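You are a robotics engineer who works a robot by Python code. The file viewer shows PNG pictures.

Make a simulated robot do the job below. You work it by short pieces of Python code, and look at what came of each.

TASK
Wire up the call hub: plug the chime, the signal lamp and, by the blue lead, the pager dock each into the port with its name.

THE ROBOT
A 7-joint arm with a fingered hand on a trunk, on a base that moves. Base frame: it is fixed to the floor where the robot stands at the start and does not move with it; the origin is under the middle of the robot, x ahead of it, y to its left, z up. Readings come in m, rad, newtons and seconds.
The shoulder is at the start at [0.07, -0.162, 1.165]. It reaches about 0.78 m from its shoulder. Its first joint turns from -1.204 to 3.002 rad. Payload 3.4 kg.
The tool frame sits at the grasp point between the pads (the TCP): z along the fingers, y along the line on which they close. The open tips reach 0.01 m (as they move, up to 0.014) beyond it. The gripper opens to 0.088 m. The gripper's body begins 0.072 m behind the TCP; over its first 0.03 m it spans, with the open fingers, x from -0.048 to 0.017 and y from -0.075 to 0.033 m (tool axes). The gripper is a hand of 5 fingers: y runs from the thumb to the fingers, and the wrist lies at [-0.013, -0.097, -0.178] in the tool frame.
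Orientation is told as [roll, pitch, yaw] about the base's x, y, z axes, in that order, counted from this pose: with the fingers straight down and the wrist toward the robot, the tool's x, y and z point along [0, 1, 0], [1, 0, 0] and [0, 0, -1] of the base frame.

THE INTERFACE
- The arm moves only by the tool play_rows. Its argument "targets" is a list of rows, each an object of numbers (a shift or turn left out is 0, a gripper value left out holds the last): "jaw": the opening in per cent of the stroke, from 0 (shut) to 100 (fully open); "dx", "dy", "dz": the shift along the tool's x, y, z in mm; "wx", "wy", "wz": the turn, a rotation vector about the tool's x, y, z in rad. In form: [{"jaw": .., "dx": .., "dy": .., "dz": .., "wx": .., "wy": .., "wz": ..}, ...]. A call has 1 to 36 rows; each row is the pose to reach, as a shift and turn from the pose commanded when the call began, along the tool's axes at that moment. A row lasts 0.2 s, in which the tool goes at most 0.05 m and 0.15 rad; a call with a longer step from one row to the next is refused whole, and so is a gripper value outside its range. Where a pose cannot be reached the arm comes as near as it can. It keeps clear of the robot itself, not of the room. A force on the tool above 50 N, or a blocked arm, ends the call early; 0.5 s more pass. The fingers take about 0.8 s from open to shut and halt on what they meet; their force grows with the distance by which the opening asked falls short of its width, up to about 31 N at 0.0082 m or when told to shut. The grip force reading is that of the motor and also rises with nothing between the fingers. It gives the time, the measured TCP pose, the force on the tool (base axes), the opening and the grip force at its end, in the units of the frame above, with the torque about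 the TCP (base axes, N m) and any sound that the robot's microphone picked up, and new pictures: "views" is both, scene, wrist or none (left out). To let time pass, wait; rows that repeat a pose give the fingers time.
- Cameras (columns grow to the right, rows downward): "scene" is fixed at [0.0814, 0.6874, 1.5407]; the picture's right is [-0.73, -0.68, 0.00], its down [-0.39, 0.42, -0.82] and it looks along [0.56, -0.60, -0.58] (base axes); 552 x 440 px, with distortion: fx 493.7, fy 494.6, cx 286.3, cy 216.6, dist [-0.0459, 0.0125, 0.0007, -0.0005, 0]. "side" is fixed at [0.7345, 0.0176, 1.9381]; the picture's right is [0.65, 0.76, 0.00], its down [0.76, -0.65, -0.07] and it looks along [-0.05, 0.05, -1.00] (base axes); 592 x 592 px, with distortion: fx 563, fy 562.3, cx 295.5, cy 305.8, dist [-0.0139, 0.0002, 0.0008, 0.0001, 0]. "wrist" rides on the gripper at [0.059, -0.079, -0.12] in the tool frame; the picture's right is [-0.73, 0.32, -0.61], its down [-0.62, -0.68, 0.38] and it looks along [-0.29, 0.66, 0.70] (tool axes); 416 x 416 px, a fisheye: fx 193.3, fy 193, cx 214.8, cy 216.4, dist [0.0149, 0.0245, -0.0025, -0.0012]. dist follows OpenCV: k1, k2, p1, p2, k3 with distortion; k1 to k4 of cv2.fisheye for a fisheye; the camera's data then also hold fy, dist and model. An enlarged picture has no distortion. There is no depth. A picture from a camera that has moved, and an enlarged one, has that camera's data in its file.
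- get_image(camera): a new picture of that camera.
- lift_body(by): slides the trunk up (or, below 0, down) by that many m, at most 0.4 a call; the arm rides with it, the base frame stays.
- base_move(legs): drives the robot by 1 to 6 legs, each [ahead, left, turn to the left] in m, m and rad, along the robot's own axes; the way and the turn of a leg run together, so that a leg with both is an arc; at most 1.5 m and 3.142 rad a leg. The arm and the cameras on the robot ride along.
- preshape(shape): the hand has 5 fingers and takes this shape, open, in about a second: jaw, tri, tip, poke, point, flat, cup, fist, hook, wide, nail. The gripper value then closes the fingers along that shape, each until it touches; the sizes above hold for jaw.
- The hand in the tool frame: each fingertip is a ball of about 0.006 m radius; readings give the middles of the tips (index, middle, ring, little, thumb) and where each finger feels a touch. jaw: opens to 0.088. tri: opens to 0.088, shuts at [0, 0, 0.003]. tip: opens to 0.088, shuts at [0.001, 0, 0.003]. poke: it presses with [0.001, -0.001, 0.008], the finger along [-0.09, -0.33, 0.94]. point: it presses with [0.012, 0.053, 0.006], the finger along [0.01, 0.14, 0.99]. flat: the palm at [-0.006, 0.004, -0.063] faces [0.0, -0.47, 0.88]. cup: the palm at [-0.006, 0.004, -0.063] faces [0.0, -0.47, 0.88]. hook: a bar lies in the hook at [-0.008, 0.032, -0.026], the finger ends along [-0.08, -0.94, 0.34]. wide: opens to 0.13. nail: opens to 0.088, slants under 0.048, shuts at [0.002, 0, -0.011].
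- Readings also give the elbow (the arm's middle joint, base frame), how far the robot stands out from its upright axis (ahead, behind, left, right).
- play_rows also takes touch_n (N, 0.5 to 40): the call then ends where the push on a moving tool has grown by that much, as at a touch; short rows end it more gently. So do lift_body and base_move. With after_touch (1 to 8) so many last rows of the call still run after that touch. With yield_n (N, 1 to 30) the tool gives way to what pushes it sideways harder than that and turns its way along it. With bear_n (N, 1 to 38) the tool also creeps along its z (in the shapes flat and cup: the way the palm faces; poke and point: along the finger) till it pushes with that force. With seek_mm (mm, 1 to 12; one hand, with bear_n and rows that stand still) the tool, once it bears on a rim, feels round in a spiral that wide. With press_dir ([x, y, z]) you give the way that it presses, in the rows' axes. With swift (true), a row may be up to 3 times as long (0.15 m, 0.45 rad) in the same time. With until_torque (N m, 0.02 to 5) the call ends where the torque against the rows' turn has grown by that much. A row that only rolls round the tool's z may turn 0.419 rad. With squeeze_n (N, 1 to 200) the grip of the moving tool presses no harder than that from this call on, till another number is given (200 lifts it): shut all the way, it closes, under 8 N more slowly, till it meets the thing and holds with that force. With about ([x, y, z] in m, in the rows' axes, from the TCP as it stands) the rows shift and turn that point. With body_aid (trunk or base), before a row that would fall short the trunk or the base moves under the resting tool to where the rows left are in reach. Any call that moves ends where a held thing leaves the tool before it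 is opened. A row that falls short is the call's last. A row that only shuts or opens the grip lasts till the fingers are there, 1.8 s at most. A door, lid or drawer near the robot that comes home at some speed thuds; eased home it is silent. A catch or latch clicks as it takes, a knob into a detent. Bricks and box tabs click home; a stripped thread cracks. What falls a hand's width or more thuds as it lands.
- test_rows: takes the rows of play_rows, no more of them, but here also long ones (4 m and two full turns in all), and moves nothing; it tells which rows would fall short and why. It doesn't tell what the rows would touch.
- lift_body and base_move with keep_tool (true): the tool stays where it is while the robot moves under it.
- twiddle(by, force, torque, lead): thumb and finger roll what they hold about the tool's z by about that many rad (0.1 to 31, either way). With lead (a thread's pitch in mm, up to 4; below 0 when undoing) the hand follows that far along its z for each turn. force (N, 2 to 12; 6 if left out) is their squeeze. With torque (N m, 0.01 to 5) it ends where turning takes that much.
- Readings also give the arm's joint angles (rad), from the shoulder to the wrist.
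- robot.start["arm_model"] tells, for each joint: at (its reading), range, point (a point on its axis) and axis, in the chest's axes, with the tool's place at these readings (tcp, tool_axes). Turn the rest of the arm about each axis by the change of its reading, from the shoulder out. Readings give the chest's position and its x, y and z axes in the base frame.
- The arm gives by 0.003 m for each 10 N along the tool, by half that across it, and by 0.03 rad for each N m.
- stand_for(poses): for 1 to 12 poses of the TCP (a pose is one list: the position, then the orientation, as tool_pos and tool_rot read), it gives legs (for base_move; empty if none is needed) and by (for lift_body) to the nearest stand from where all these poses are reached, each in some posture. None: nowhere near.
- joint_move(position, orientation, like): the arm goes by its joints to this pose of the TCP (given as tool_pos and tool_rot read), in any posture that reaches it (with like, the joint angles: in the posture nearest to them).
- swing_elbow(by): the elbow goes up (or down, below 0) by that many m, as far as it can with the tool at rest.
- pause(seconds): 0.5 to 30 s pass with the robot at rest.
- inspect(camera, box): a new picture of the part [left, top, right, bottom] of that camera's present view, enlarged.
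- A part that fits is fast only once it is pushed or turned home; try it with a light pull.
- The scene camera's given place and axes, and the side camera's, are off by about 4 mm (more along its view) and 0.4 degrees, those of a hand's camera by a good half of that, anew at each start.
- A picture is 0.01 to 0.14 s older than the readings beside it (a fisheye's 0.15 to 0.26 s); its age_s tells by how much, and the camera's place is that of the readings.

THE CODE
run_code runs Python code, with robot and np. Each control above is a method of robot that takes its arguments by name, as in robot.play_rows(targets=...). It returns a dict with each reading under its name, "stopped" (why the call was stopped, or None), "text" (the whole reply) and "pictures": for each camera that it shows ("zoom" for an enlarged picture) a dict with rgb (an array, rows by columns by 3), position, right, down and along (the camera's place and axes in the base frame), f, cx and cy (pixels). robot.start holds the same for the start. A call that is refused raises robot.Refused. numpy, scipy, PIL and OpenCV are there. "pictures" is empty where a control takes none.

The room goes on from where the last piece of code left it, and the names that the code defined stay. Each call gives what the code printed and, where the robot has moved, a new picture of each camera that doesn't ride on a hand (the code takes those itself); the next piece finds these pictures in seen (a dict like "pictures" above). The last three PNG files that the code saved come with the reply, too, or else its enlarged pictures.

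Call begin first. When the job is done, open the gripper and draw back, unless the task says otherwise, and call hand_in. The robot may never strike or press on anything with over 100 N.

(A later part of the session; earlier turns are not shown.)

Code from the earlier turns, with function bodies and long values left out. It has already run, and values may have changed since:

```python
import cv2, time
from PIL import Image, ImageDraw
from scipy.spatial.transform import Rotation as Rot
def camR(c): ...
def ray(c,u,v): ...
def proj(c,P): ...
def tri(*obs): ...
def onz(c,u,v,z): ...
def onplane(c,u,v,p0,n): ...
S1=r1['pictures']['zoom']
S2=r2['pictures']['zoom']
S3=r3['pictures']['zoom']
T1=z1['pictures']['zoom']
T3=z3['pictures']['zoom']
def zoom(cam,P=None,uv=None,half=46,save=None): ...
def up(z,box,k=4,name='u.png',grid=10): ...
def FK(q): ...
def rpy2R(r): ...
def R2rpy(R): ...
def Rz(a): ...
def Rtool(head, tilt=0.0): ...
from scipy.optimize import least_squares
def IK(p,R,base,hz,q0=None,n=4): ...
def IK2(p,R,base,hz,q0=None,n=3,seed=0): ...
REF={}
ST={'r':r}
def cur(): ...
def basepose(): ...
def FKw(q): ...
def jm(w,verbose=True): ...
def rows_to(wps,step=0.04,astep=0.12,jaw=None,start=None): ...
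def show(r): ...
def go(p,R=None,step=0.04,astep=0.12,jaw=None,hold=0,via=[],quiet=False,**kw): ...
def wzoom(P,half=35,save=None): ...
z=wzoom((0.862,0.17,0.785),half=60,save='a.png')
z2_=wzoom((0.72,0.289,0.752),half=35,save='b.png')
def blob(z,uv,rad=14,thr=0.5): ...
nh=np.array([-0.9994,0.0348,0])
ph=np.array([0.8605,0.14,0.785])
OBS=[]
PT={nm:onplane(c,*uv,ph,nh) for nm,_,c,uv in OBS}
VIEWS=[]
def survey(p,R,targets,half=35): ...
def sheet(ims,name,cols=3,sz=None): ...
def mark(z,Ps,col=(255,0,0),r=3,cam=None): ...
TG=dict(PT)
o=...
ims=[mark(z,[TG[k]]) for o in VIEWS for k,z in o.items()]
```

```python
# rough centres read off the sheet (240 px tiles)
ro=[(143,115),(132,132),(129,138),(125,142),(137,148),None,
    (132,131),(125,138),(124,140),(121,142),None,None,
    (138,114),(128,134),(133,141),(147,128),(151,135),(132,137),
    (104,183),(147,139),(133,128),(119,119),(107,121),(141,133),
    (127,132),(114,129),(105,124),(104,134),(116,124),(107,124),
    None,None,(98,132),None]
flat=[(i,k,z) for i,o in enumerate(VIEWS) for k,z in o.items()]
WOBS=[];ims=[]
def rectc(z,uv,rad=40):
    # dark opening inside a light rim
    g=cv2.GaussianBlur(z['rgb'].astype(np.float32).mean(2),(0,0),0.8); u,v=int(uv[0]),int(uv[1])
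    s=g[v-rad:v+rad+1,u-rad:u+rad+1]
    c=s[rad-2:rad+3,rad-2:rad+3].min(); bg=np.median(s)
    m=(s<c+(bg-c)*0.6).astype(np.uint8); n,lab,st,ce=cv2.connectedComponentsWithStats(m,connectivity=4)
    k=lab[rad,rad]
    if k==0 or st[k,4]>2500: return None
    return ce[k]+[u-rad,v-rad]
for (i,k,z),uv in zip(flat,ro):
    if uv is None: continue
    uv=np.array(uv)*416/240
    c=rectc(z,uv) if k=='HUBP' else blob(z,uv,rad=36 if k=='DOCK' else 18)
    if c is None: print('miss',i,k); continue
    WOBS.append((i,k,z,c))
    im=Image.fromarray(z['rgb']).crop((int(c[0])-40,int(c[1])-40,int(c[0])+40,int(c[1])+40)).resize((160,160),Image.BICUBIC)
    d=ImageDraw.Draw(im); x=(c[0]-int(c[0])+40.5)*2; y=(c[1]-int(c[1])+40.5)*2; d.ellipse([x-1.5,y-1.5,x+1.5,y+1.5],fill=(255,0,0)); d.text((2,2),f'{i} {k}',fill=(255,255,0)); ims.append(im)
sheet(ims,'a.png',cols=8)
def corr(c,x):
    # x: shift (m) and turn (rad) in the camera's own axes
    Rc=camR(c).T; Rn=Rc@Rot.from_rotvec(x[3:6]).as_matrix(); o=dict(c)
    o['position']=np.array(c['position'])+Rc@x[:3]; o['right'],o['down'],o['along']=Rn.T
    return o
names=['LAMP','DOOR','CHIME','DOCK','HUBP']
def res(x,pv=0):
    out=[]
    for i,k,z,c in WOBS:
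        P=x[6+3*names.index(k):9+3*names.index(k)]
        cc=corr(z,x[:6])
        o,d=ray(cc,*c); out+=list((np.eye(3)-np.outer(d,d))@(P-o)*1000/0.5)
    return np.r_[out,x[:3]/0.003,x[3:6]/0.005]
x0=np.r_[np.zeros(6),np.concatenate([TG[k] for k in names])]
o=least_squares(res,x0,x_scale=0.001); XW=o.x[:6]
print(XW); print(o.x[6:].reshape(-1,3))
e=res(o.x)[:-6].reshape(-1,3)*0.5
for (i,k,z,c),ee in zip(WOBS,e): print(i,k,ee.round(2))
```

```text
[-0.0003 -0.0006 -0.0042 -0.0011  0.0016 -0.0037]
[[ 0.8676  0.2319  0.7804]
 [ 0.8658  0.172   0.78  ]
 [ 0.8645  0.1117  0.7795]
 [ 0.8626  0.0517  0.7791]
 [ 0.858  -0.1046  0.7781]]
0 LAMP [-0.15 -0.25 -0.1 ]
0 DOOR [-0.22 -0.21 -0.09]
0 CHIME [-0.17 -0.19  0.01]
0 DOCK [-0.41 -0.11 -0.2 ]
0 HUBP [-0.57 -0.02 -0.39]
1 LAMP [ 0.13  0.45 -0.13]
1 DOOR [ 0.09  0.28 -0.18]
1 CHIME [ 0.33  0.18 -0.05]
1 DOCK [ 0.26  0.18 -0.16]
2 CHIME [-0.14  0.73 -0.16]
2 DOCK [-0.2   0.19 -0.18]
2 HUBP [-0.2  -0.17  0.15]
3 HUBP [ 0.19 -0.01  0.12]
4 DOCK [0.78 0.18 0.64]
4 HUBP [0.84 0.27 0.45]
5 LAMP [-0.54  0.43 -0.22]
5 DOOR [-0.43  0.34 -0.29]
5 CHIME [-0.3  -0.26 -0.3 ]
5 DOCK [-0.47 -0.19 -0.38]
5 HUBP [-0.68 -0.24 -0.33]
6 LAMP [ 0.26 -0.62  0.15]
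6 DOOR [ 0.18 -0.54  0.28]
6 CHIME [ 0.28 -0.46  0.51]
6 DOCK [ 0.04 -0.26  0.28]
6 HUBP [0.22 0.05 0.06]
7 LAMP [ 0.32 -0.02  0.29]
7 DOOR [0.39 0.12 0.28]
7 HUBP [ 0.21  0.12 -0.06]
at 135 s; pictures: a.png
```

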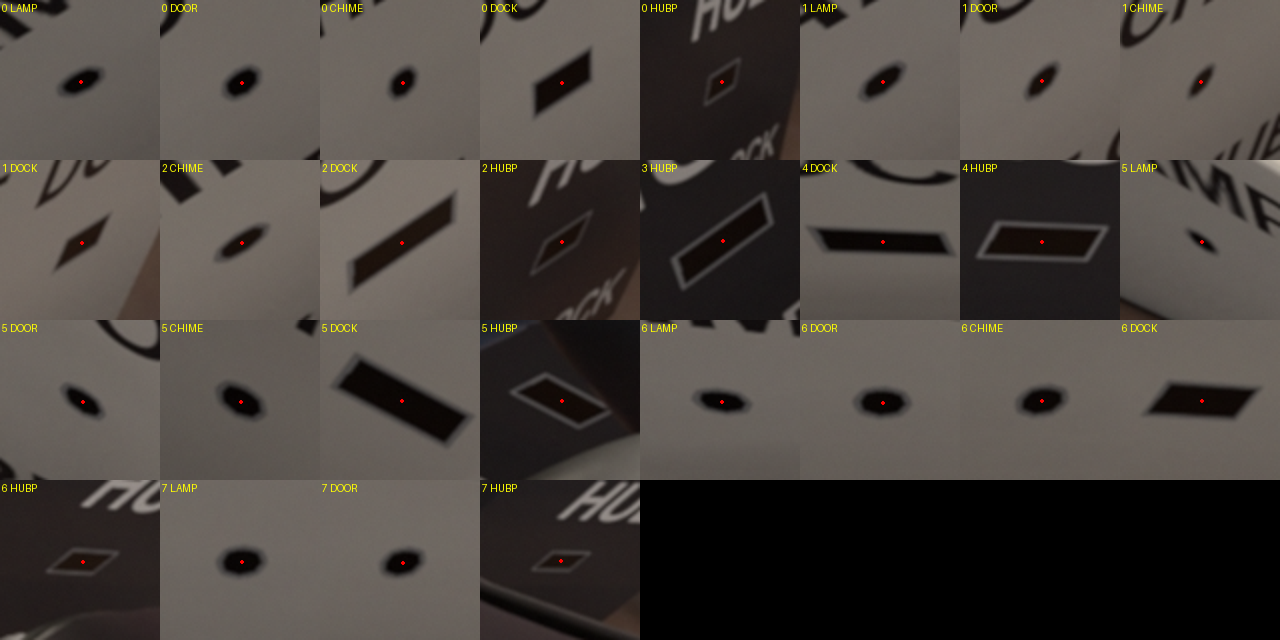

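```python
CP=[('w',z2_),('w',VIEWS[1]['cplug']),('w',VIEWS[7]['cplug']),('s',REF['s_chimeplug']),('t',REF['t_chimeplug'])]
ims=[up(z2_,(150,90,320,260),3,None),up(VIEWS[1]['cplug'],(140,70,350,240),3,None),up(VIEWS[7]['cplug'],(160,65,340,335),2,None),up(REF['s_chimeplug'],(205,150,330,275),4,None),up(REF['t_chimeplug'],(235,235,360,360),4,None)]
sheet(ims,'a.png',cols=3)
```

```text
at 135 s; pictures: a.png
```

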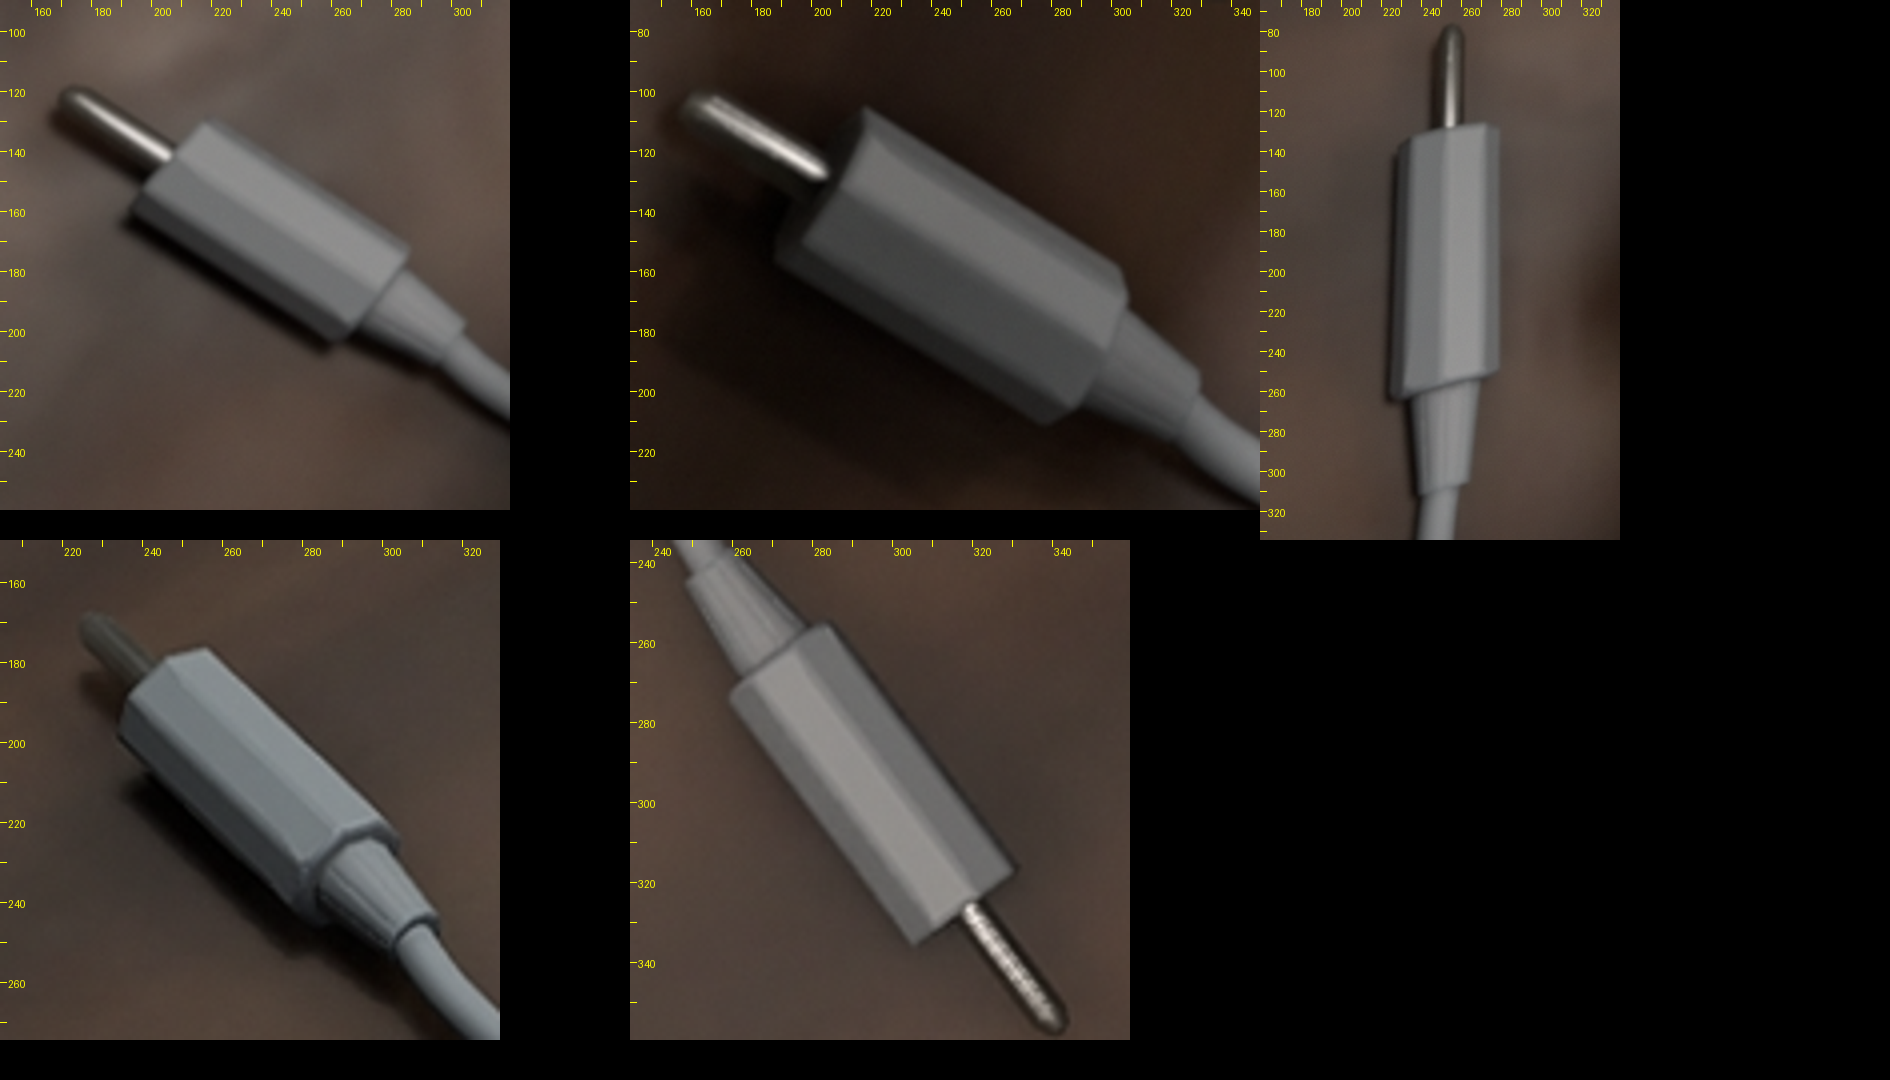

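```python
ALL=[('w',i,k,z,c) for i,k,z,c in WOBS]+[('s',-1,nm,c,uv) for nm,_,c,uv in OBS]
sd=REF['s_dock']; 
for (ct,z),i,tip,boot in zip(CP,[8,1,7,-1,-1],[(169.5,120.2),(158.2,103.2),(256,76.5),(226,168.5),(342.5,357.5)],[(301.2,203.5),(325.5,206.8),(251,309.5),(308.3,248.3),(254,241.5)]):
    ALL+=[(ct,i,'ctip',z,np.array(tip)),(ct,i,'cboot',z,np.array(boot))]
S4=None
ALL+=[('s',-1,'HUBP',S2,rectc(S2,(231,266),rad=25)),
      ('s',-1,'scrD',REF['s_hubR'],np.array((492.5,117.5))),('t',-1,'scrD',T3,np.array((188.5,329))),
      ('s',-1,'wtip',S3,np.array((191.5,186))),('t',-1,'wtip',T1,np.array((325.5,370))),
      ('s',-1,'blA',S3,np.array((212.5,115))),('t',-1,'blA',T1,np.array((277,512))),
      ('s',-1,'blB',S3,np.array((382,209.5))),('t',-1,'blB',T1,np.array((97,282))),
      ('s',-1,'ant',S1,np.array((370.5,71))),('t',-1,'ant',T3,np.array((315,303.5)))]
free=['HUBP','ctip','cboot','scrD','wtip','blA','blB','ant']
NV=9
def unpack(x):
    P={}; h=x[18:22]; t=np.array([-np.sin(h[3]),np.cos(h[3]),0])
    for j,k in enumerate(['LAMP','DOOR','CHIME','DOCK']): P[k]=h[:3]+t*0.06*(1.5-j)
    for j,k in enumerate(free): P[k]=x[22+3*j:25+3*j]
    return P,x[22+3*len(free):].reshape(-1,6)
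def res(x):
    P,V=unpack(x); out=[]
    for ct,i,k,z,c in ALL:
        cc=corr(z,x[:6]+V[i]) if ct=='w' else corr(z,x[6:12] if ct=='s' else x[12:18])
        o,d=ray(cc,*c); out+=list((np.eye(3)-np.outer(d,d))@(P[k]-o)*1000/(0.15 if k in names else 0.4))
    return np.r_[out,x[:3]/0.003,x[3:6]/0.005,x[6:9]/0.005,x[9:12]/0.007,x[12:15]/0.005,x[15:18]/0.007,(V[:,:3]/0.0004).ravel(),(V[:,3:]/0.0012).ravel()]
init={k:tri(*[(z,*c) for ct,i,kk,z,c in ALL if kk==k])[0] for k in free}
x0=np.r_[XW,np.zeros(12),0.865,0.142,0.78,-0.03,np.concatenate([init[k] for k in free]),np.zeros(6*NV)]
o=least_squares(res,x0,x_scale=0.001); XW,XS,XT=o.x[:6],o.x[6:12],o.x[12:18]
PP,V=unpack(o.x); HH=o.x[21]
print(XW,XS,XT,'hub heading',HH,o.cost); 
for k,v in PP.items(): print(k,v)
print(V*1000)
C=np.linalg.inv(o.jac.T@o.jac); print(np.sqrt(np.diag(C))[:28]*1000)
d=PP['ctip']-PP['cboot']; print(np.linalg.norm(d),np.arctan2(d[1],d[0]))
W=lambda z:corr(z,XW); S=lambda z:corr(z,XS); T=lambda z:corr(z,XT)
```

```text
[-0.0005  0.0005 -0.0029 -0.0011  0.0032 -0.0028] [-0.0054  0.0007  0.002  -0.0024  0.0001  0.0005] [-0.0003  0.0007 -0.0011 -0.0037 -0.0003 -0.0003] hub heading -0.03379825820538061 27.714685448819477
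LAMP [0.8677 0.2308 0.7779]
DOOR [0.8656 0.1709 0.7779]
CHIME [0.8636 0.1109 0.7779]
DOCK [0.8616 0.0509 0.7779]
HUBP [ 0.8565 -0.1042  0.7776]
ctip [0.75   0.2857 0.7428]
cboot [0.6981 0.2893 0.7428]
scrD [ 0.9102 -0.0454  0.739 ]
wtip [ 0.7058 -0.0928  0.7408]
blA [ 0.7431 -0.1571  0.7451]
blB [ 0.5975 -0.1519  0.7464]
ant [0.9431 0.0375 0.8149]
[[ 0.2501 -0.2557  0.4481 -0.0933  0.9851  0.5548]
 [-0.2372 -0.0826 -0.2698  0.2536 -0.2394  0.5335]
 [ 0.5309  0.1664 -0.4842  0.5335  0.7195  0.0482]
 [-0.0467 -0.0506 -0.0381  0.0909 -0.1268  0.0574]
 [-0.4436 -0.5417 -0.0753  0.9236 -1.0118  0.391 ]
 [-0.3405  0.6838 -0.1786 -1.0553 -0.3883 -1.2335]
 [ 0.2373 -0.2686  0.7397  0.2275  0.2501  0.0724]
 [ 0.0969 -0.0438 -0.0135  0.1895  0.3177 -0.1976]
 [-0.0563  0.4022 -0.1797 -1.1308 -0.3236 -0.3866]]
[0.7005 0.6973 1.0037 1.4283 1.3579 1.473  3.3216 3.4938 1.523  2.6518
 2.5283 2.3771 4.1383 4.2837 2.5212 3.4793 3.3639 2.1413 0.3842 0.4177
 1.257  1.5857 0.5865 0.5538 1.3335 0.4993 0.4527 1.3704]
0.05199006054391577 -0.06914215682150832
at 135 s; pictures: none, as the robot has not moved
```

```python
def fine(p,R,n=3,tol=0.0005,atol=0.004,**kw):
    for k in range(n):
        pc,Rc=cur()
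        if np.linalg.norm(pc-p)<tol and Rot.from_matrix(R@Rc.T).magnitude()<atol: break
        r=go(p,R,hold=1,quiet=True,**kw)
        if r['stopped']: break
    show(ST['r'])
def u2(h): return np.array([np.cos(h),np.sin(h),0])
def tips():
    p,R=cur(); return p+np.array(ST['r']['fingertips'])@R.T
hd=-0.069; g=PP['ctip']-0.030*u2(hd); Rg=Rtool(hd,0.1)
go(g+[0,0,0.05],Rg,jaw=35)
go(g+[0,0,0.022],Rg,step=0.015,hold=1); fine(g+[0,0,0.022],Rg)
print(tips())
z=wzoom(g+[0,0,0.008],half=45); mark(z,list(tips()[[0,1,4]])+[PP['ctip'],PP['cboot']],cam=W(z)).resize((832,832),Image.BICUBIC).save('a.png')
zs=zoom('scene',P=g,half=46); mark(zs,list(tips()[[0,1,4]])+[PP['ctip'],PP['cboot']],cam=S(zs)).save('b.png')
zt=zoom('side',P=g,half=49); mark(zt,list(tips()[[0,1,4]])+[PP['ctip'],PP['cboot']],cam=T(zt)).save('c.png')
```

```text
t 139.5 stop: None pos [0.7199, 0.2885, 0.7939] rot [0.102, -0.002, -1.645] F [0.0, 1.1, 0.4] open 0.0297 grip 0.1 q [1.578, 0.077, 2.302, 1.494, 0.599, 0.833, -1.101] el [0.5012, 0.4088, 1.1433]
t 141.2 stop: None pos [0.7204, 0.2871, 0.7669] rot [0.102, 0.001, -1.644] F [-0.4, -0.2, 0.6] open 0.0297 grip 0.1 q [1.503, 0.098, 2.33, 1.424, 0.618, 0.82, -1.075] el [0.5022, 0.4051, 1.1199]
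t 142.8 stop: None pos [0.7209, 0.2866, 0.7647] rot [0.102, 0.0, -1.643] F [-0.1, 0.5, 0.2] open 0.0297 grip 0.1 q [1.499, 0.099, 2.332, 1.422, 0.618, 0.82, -1.075] el [0.5061, 0.4072, 1.121]
[[0.7263 0.2642 0.7621]
 [0.7123 0.2653 0.7606]
 [0.6962 0.2946 0.8083]
 [0.6855 0.2962 0.8133]
 [0.7235 0.3083 0.7616]]
at 143 s; pictures: scene, side, a.png, b.png, c.png
```

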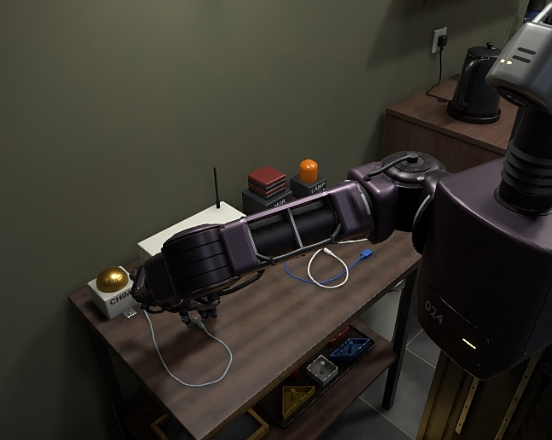

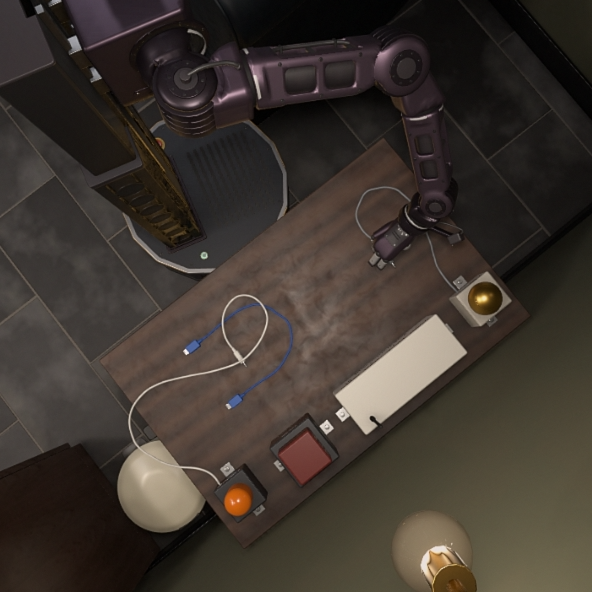

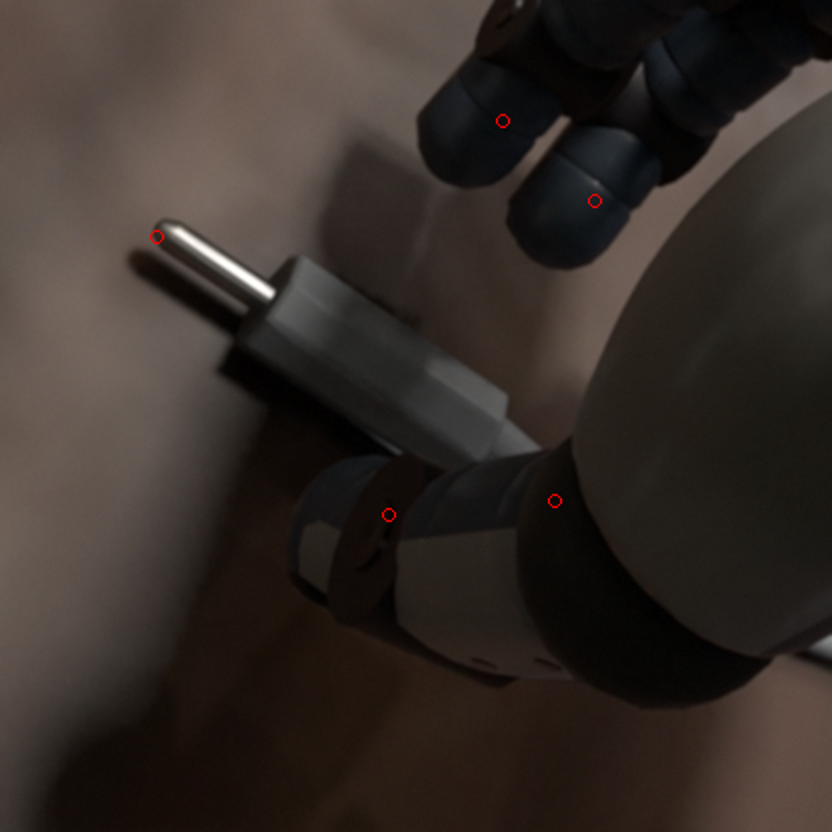

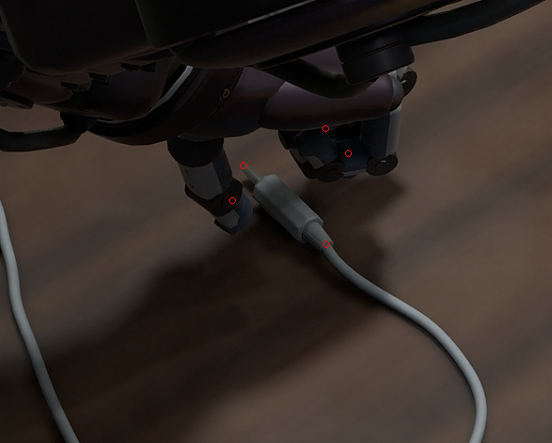

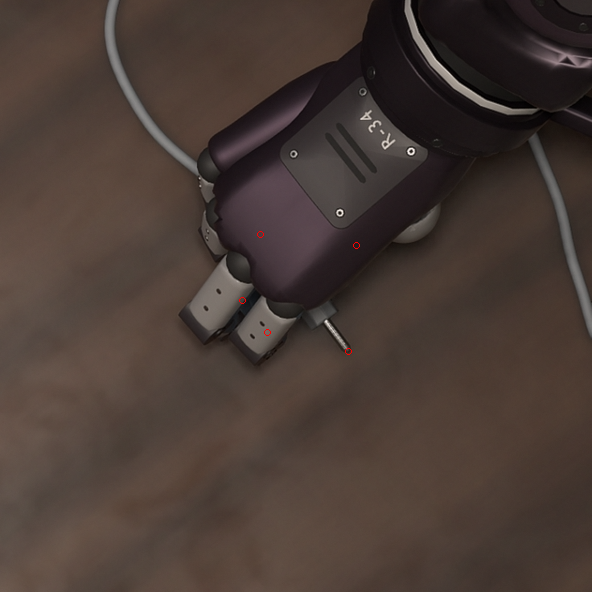

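```python
p0,_=cur()
r=go([g[0],g[1],0.742],Rg,step=0.001,touch_n=2.0)
print(r['text']); print(tips())
```

```text
t 146.6 stop: stopped in row 17: the force on the tool changed by as much as was asked; the commanded pose now lies on the row's line, as far along as the tool got pos [0.719, 0.2874, 0.7519] rot [0.102, -0.002, -1.643] F [-0.8, -0.6, 1.5] open 0.0303 grip 0.1 q [1.464, 0.103, 2.342, 1.388, 0.627, 0.82, -1.056] el [0.5047, 0.406, 1.1091]
t: 146.6
tool_pos: [0.719, 0.2874, 0.7519]
tool_rot: [0.102, -0.002, -1.643]
contact_force: [-0.8, -0.6, 1.5]
moment: [-0.03, 0.01, 0.01]
opening: 0.0303
grip_force: 0.1
shape: tri
fingertips: [[0.0067, 0.022, 0.0033], [-0.008, 0.0205, 0.0029], [-0.0206, -0.0062, -0.0459], [-0.0309, -0.007, -0.052], [0.0007, -0.0218, 0.0032]]
touch: [-, [-0.0113, 0.0202, 0.01], -, -, -]
joint angles: [1.464, 0.103, 2.342, 1.388, 0.627, 0.82, -1.056]
elbow: [0.5047, 0.406, 1.1091]
joints allow a turn about the tool's z of: [3.84, -3.665]
trunk travel left (down, up): [-0.646, 0.294]
robot x, y, heading: [0.1918, 0.1097, 1.284]
stands out: [0.471, 0.261, 0.261, 0.494]
chest position: [0.1939, 0.1111, 1.1604]
chest axes: [[0.2889, 0.9574, -0.0008], [-0.9573, 0.2889, 0.0016], [0.0018, 0.0003, 1.0]]
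stopped in row 17: the force on the tool changed by as much as was asked; the commanded pose now lies on the row's line, as far along as the tool got
[[0.7244 0.2649 0.7493]
 [0.7099 0.2675 0.7482]
 [0.6944 0.2955 0.7955]
 [0.6836 0.2971 0.8005]
 [0.7216 0.3091 0.7487]]
at 147 s; pictures: scene, side
```

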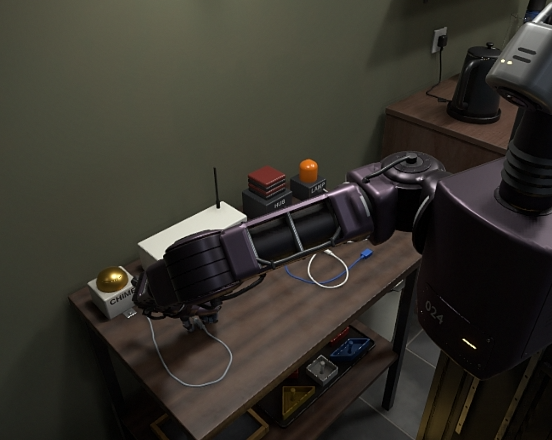

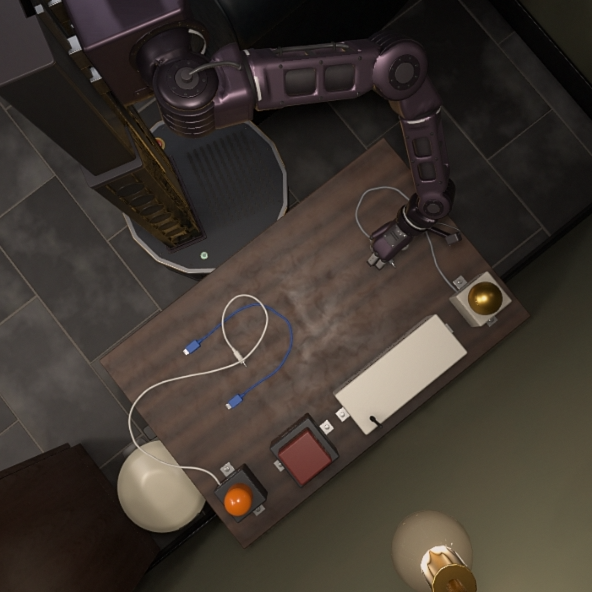

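```python
ZT=0.741
zpre=wzoom(g+[0.008,0,0.004],half=35,save='a.png')
r=robot.play_rows(targets=[{'jaw':20},{'jaw':15},{'jaw':0},{'jaw':0},{'jaw':0}],squeeze_n=12); ST['r']=r
print(r['text']); print(tips())
zg=wzoom(g+[0.008,0,0.004],half=35,save='b.png')
zs=zoom('scene',P=g,half=46)
sheet([zpre['rgb'],zg['rgb'],zs['rgb']],'c.png',sz=600)
```

```text
t: 148.3
tool_pos: [0.7193, 0.2873, 0.7511]
tool_rot: [0.102, 0.0, -1.643]
contact_force: [-0.3, -0.7, 0.1]
mean force: [-0.04, -0.09, 0.72]
moment: [-0.02, -0.02, 0.0]
opening: 0.0149
grip_force: 12.1
shape: tri
fingertips: [[0.0074, 0.0127, 0.0014], [-0.0065, 0.0114, 0.0021], [-0.0201, -0.0058, -0.0529], [-0.0299, -0.0056, -0.0585], [0.0016, -0.007, 0.0014]]
touch: [[0.0073, 0.0075, 0.0041], [-0.0074, 0.0076, 0.0028], -, -, [0.0006, -0.0028, 0.0023]]
joint angles: [1.463, 0.103, 2.342, 1.386, 0.628, 0.822, -1.056]
elbow: [0.5047, 0.406, 1.1091]
joints allow a turn about the tool's z of: [3.84, -3.665]
trunk travel left (down, up): [-0.646, 0.294]
robot x, y, heading: [0.1918, 0.1097, 1.284]
stands out: [0.471, 0.261, 0.261, 0.494]
chest position: [0.194, 0.1112, 1.1604]
chest axes: [[0.2889, 0.9574, -0.0009], [-0.9574, 0.2889, 0.0017], [0.0019, 0.0003, 1.0]]
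[[0.7259 0.2741 0.7505]
 [0.7122 0.2764 0.7483]
 [0.6944 0.2949 0.8017]
 [0.6841 0.2955 0.8063]
 [0.7215 0.2942 0.7499]]
at 148 s; pictures: scene, side, a.png, b.png, c.png
```

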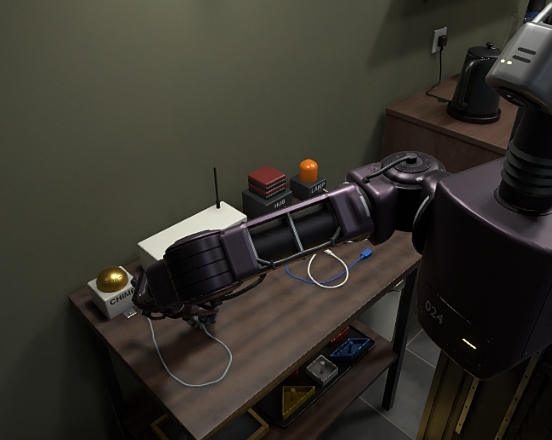

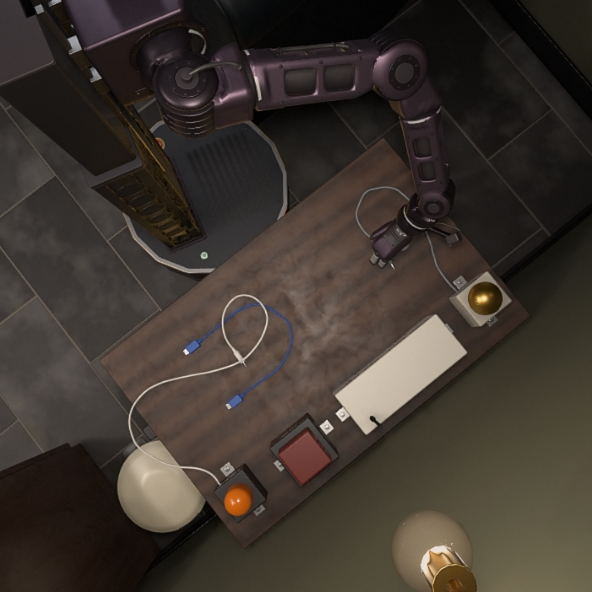

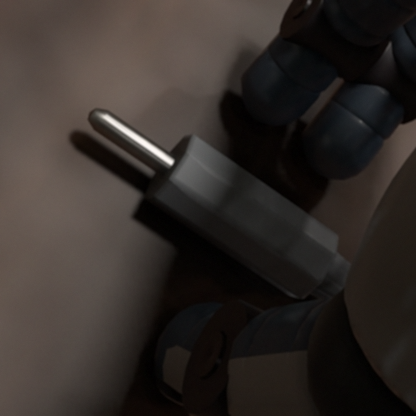

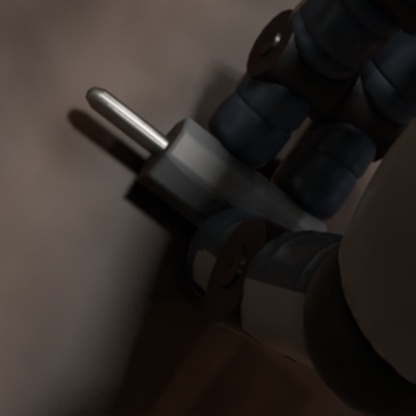

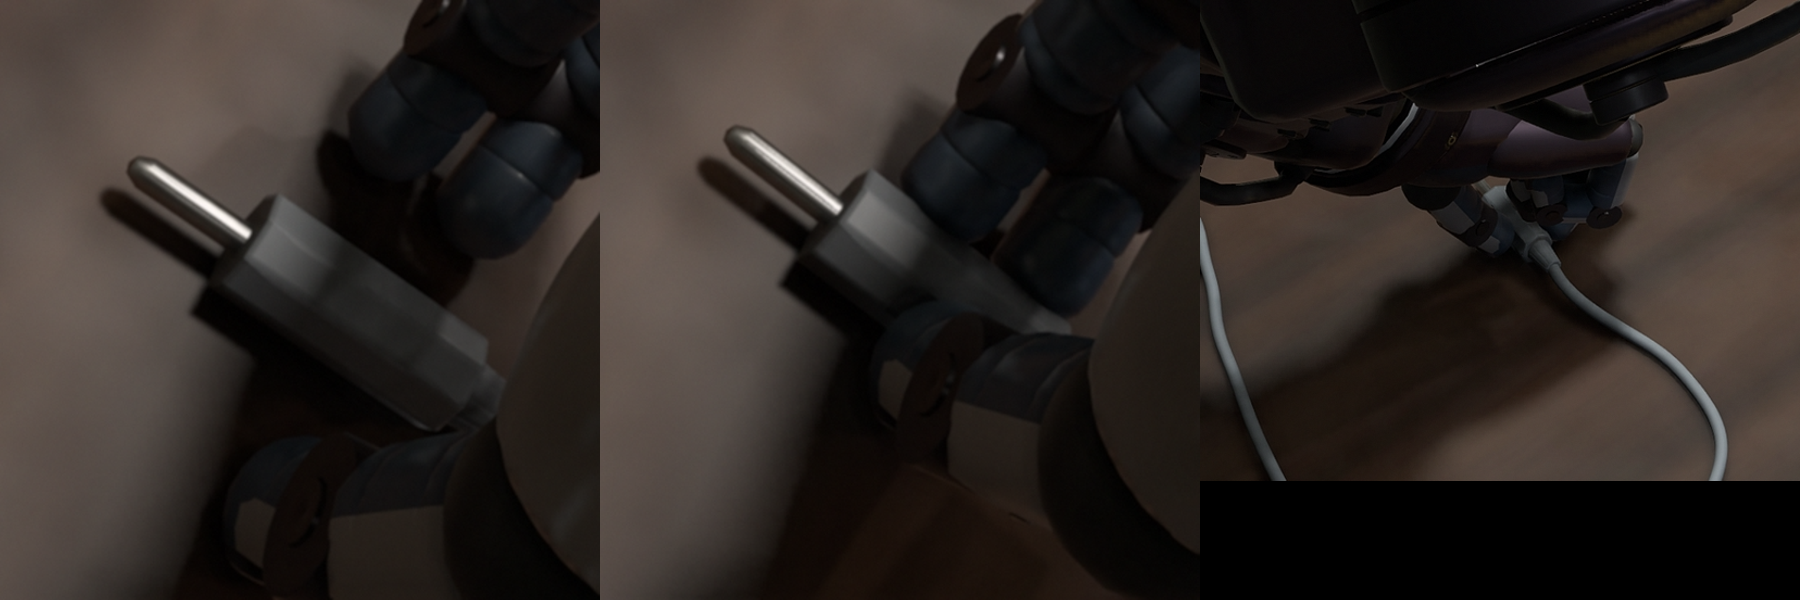

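```python
ALL.append(('w',9,'ctip',zpre,np.array((90.5,113.5))))
NV=10
res0=res
def res2(x):
    P,V=unpack(x)
    return np.r_[res0(x),(P['ctip'][2]-0.746)/0.0005,(P['cboot'][2]-0.746)/0.0005]
o=least_squares(res2,np.r_[o.x,np.zeros(6)],x_scale=0.001); XW,XS,XT=o.x[:6],o.x[6:12],o.x[12:18]
PP,V=unpack(o.x); HH=o.x[21]; BAx=o.x.copy()
print(XW,XS,XT,'hub heading',HH,o.cost); 
for k,v in PP.items(): print(k,v)
p0,R0_=cur()
r=go(p0+[0,0,0.035],R0_,step=0.006,hold=1)
print(r['text'])
z1_=wzoom(cur()[0]+cur()[1]@[0.012,0,0.003],half=35)
zt=zoom('side',P=cur()[0]+[0.02,0,0],half=49)
sheet([z1_['rgb'],zt['rgb']],'c.png',sz=700,cols=2)
```

```text
[ 0.0006 -0.0005 -0.0048 -0.001   0.0031 -0.0032] [-0.007  -0.0014  0.0013 -0.0025  0.0012 -0.0003] [ 0.      0.0003 -0.0024 -0.0034 -0.0003 -0.0001] hub heading -0.03332559334378468 30.970019706051048
LAMP [0.8675 0.2311 0.7803]
DOOR [0.8655 0.1711 0.7803]
CHIME [0.8635 0.1111 0.7803]
DOCK [0.8615 0.0512 0.7803]
HUBP [ 0.8564 -0.104   0.7801]
ctip [0.7496 0.2859 0.7458]
cboot [0.6979 0.2895 0.7458]
scrD [ 0.9096 -0.0448  0.7418]
wtip [ 0.7055 -0.0921  0.7439]
blA [ 0.7427 -0.1562  0.7482]
blB [ 0.5973 -0.151   0.7496]
ant [0.9425 0.038  0.8176]
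t 150.0 stop: None pos [0.7202, 0.2878, 0.7849] rot [0.102, 0.0, -1.643] F [1.2, 0.0, -0.5] open 0.0145 grip 12.1 q [1.555, 0.082, 2.311, 1.478, 0.607, 0.827, -1.1] el [0.4998, 0.4099, 1.134]
t: 150.0
tool_pos: [0.7202, 0.2878, 0.7849]
tool_rot: [0.102, 0.0, -1.643]
contact_force: [1.2, 0.0, -0.5]
moment: [-0.01, 0.04, 0.02]
opening: 0.0145
grip_force: 12.1
shape: tri
fingertips: [[0.0074, 0.0127, 0.0014], [-0.0065, 0.0114, 0.0021], [-0.0217, -0.0037, -0.0552], [-0.0308, -0.0045, -0.0587], [0.0016, -0.007, 0.0014]]
touch: [[0.0068, 0.0076, 0.0038], [-0.0068, 0.0067, 0.003], -, -, [0.0002, -0.0031, 0.0032]]
joint angles: [1.555, 0.082, 2.311, 1.478, 0.607, 0.827, -1.1]
elbow: [0.4998, 0.4099, 1.134]
joints allow a turn about the tool's z of: [4.014, -3.665]
trunk travel left (down, up): [-0.646, 0.294]
robot x, y, heading: [0.1918, 0.1097, 1.284]
stands out: [0.472, 0.261, 0.261, 0.495]
chest position: [0.1941, 0.1112, 1.1604]
chest axes: [[0.2889, 0.9574, -0.001], [-0.9574, 0.2889, 0.0017], [0.0019, 0.0004, 1.0]]
at 150 s; pictures: scene, side, c.png
```

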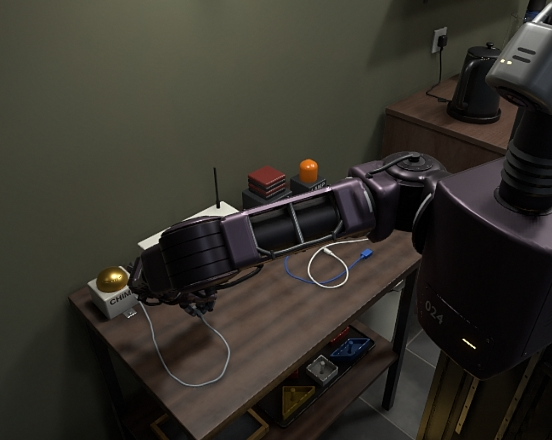

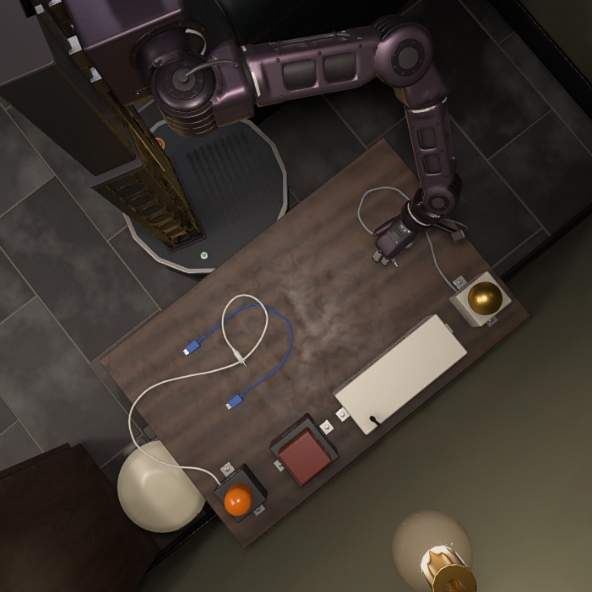

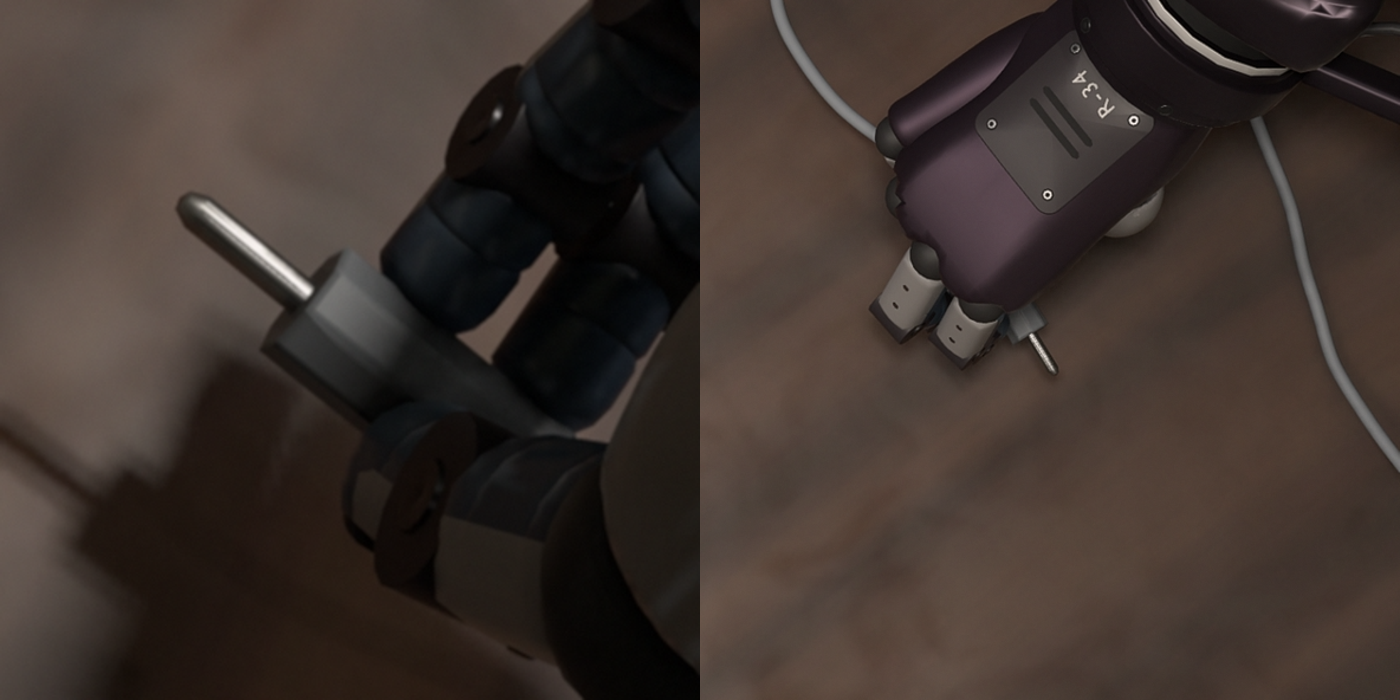

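```python
r=go((0.75,0.22,0.80),Rtool(0.6,0.2),step=0.015,astep=0.08,hold=1)
def three(off=(0.018,0.002,0.003),tag='a.png',hw=30,cs=60):
    p,R=cur(); P=p+R@np.array(off)
    zw=wzoom(P,half=hw); zs=zoom('scene',P=P,half=46); zt=zoom('side',P=P,half=49)
    M={'w':zw,'s':zs,'t':zt,'tool':(p,R),'box':{}}
    ims=[]
    for k,z,c,hs,kk in [('w',zw,W(zw),150,2),('s',zs,S(zs),cs,300//cs),('t',zt,T(zt),cs,300//cs)]:
        u,v=proj(c,P).round().astype(int); bx=(u-hs,v-hs,u+hs,v+hs); M['box'][k]=(bx,kk)
        zz=dict(z); g=z['rgb'].astype(float)/255; zz['rgb']=(255*g**0.7).astype(np.uint8)
        ims.append(up(zz,bx,kk,None,grid=0))
    sheet(ims,tag,cols=3); return M
def mpx(M,k,X,Y):
    bx,kk=M['box'][k]; X=X-600*'wst'.index(k); return (bx[0]+X/kk-0.5+0.5/kk,bx[1]+Y/kk-0.5+0.5/kk)
def mtri(M,**kw):
    obs=[({'w':W,'s':S,'t':T}[k](M[k]),*mpx(M,k,*v)) for k,v in kw.items()]
    P,e=tri(*obs); p,R=M['tool']; return R.T@(P-p),e
M=three()
```

```text
t 152.4 stop: None pos [0.7509, 0.2186, 0.8009] rot [0.197, 0.003, -0.971] F [0.7, -0.7, 0.6] open 0.0104 grip 12.1 q [1.749, 0.286, 2.477, 1.939, 0.403, -0.169, -1.637] el [0.5528, 0.3783, 1.1889]
at 152 s; pictures: scene, side, a.png
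```

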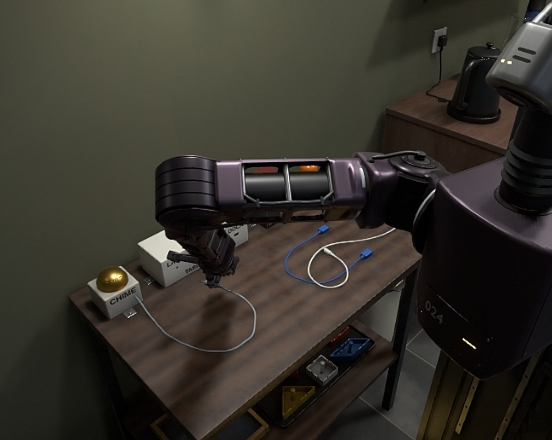

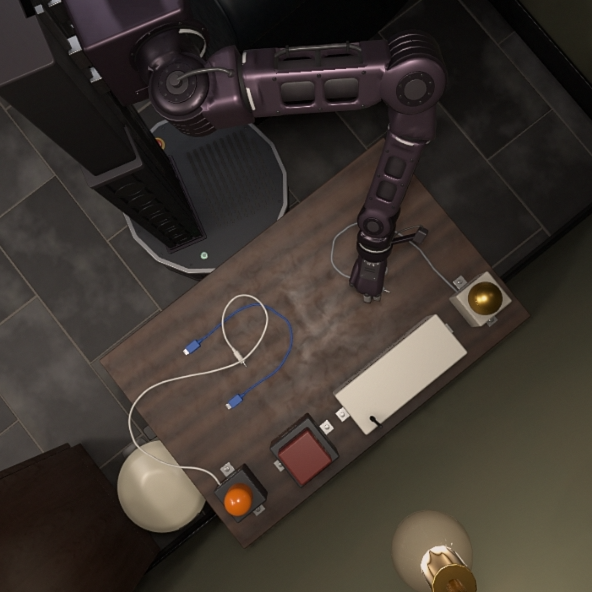

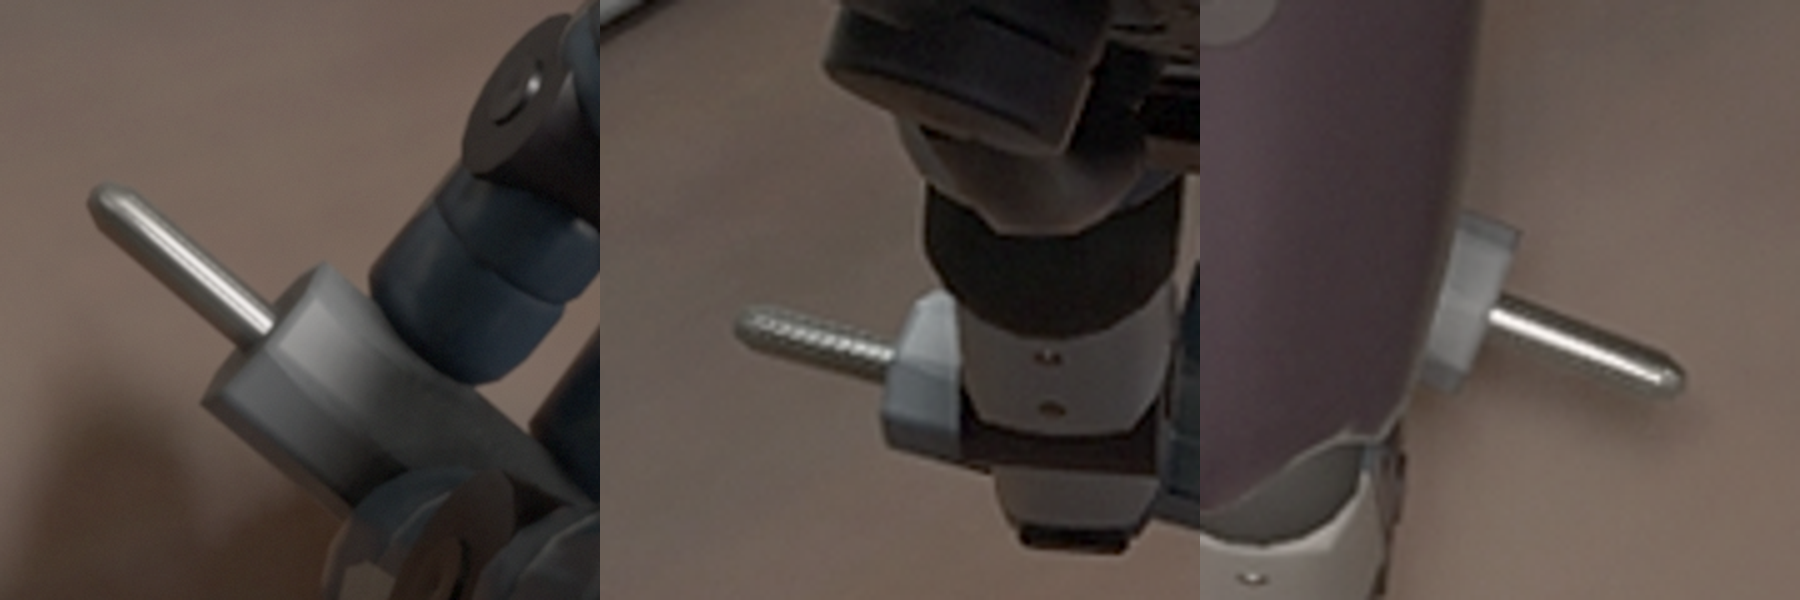

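```python
tip,e=mtri(M,w=(94,192),s=(733,323),t=(1687,382)); print(tip,e)
bas,e=mtri(M,w=(262,335),s=(899,365),t=(1492,312)); print(bas,e)
ax=tip-bas; print(np.linalg.norm(ax),ax/np.linalg.norm(ax))
def mdir(M,**kw):
    N=[]
    for k,(a,b) in kw.items():
        c={'w':W,'s':S,'t':T}[k](M[k]); n=np.cross(ray(c,*mpx(M,k,*a))[1],ray(c,*mpx(M,k,*b))[1]); N.append(n/np.linalg.norm(n))
    u,s,vt=np.linalg.svd(np.array(N)); d=M['tool'][1].T@vt[-1]
    return d*np.sign(d[0]),s
print(mdir(M,w=((94,192),(262,335)),s=((733,323),(899,365)),t=((1687,382),(1492,312))))
print(mtri(M,w=(94,192),s=(733,323)),mtri(M,w=(94,192),t=(1687,382)))
print(ST['r']['touch'])
```

```text
[0.0306 0.0034 0.0106] [0.5, 0.4, 0.3]
[0.0172 0.0019 0.0091] [0.3, 0.4, 0.1]
0.013594887244571323 [0.9874 0.1097 0.114 ]
(array([0.9906, 0.0989, 0.0941]), array([1.6074, 0.645 , 0.0141]))
(array([0.0305, 0.0045, 0.0118]), [0.3, 0.3]) (array([0.0309, 0.0034, 0.0097]), [0.1, 0.1])
[[0.0069, 0.0065, 0.0039], [-0.0079, 0.0057, 0.0045], None, None, [0.0009, -0.0039, 0.0026]]
at 152 s; pictures: none, as the robot has not moved
```

```python
nH=u2(HH)
def align(axt,n,roll=0.):
    # tool orientation that lays the plug's axis (tool frame) along n, the hand upright
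    a=np.array(axt)/np.linalg.norm(axt); h=np.arctan2(n[1],n[0])
    f=lambda x:(Rtool(x[0],x[1])@a-n)
    x=least_squares(f,[h,0.1]).x
    return Rot.from_rotvec(n*roll).as_matrix()@Rtool(*x),x
axt=np.array([0.99,0.10,0.10]); tipt=tip.copy()
Ri,x=align(axt,nH); print(x)
def pose_for(port,gap,R,tipt,n): return port-n*gap-R@tipt
pa=pose_for(PP['CHIME'],0.05,Ri,tipt,nH)
go(pa+[0,0,0.005],Ri,step=0.015,astep=0.08)
pa=pose_for(PP['CHIME'],0.025,Ri,tipt,nH)
go(pa,Ri,step=0.008,hold=1); fine(pa,Ri)
def look(port,tipt,n,name='a.png',hw=40):
    p,R=cur(); P=p+R@tipt
    zw=wzoom((P+port)/2,half=hw); zt=zoom('side',P=(P+port)/2,half=49); zs=zoom('scene',P=(P+port)/2,half=46)
    Ps=[P,port,port-n*np.dot(port-P,n)]
    ims=[]
    for z,c in [(zw,W(zw)),(zt,T(zt)),(zs,S(zs))]:
        zz=dict(z); zz['rgb']=(255*(z['rgb']/255.)**0.75).astype(np.uint8)
        u,v=proj(c,(P+port)/2); hs=200 if z is zw else 100; k=600/(2*hs)
        bx=(int(u)-hs,int(v)-hs,int(u)+hs,int(v)+hs)
        im=Image.fromarray(zz['rgb']).crop(bx).resize((600,600),Image.BICUBIC); d=ImageDraw.Draw(im)
        for Q,col in zip(Ps,[(255,0,0),(0,255,0),(0,200,255)]):
            a,b_=(proj(c,Q)-bx[:2]+0.5)*k; d.ellipse([a-3,b_-3,a+3,b_+3],outline=col)
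        ims.append(im)
    sheet(ims,name,cols=3); return zw,zt,zs
L=look(PP['CHIME'],tipt,nH)
```

```text
[0.0668 0.1007]
t 154.6 stop: None pos [0.7799, 0.1147, 0.7908] rot [0.101, 0.0, -1.505] F [1.4, 0.3, -0.5] open 0.0098 grip 5.1 q [1.646, 0.52, 2.354, 1.658, 0.473, 0.33, -1.494] el [0.6071, 0.3299, 1.1568]
t 156.1 stop: None pos [0.8087, 0.1136, 0.7863] rot [0.101, 0.0, -1.505] F [-0.7, -0.4, 0.6] open 0.008 grip 5.1 q [1.597, 0.565, 2.344, 1.52, 0.459, 0.415, -1.482] el [0.6138, 0.317, 1.1471]
t 157.3 stop: stopped in row 2: the held thing left the tool; the commanded pose is now the measured one pos [0.8045, 0.1135, 0.7899] rot [0.101, 0.0, -1.505] F [0.5, -0.8, 0.7] open 0.0004 grip 7.6 q [1.609, 0.562, 2.34, 1.538, 0.459, 0.407, -1.485] el [0.6102, 0.3193, 1.1474]
at 157 s; pictures: scene, side, a.png
```

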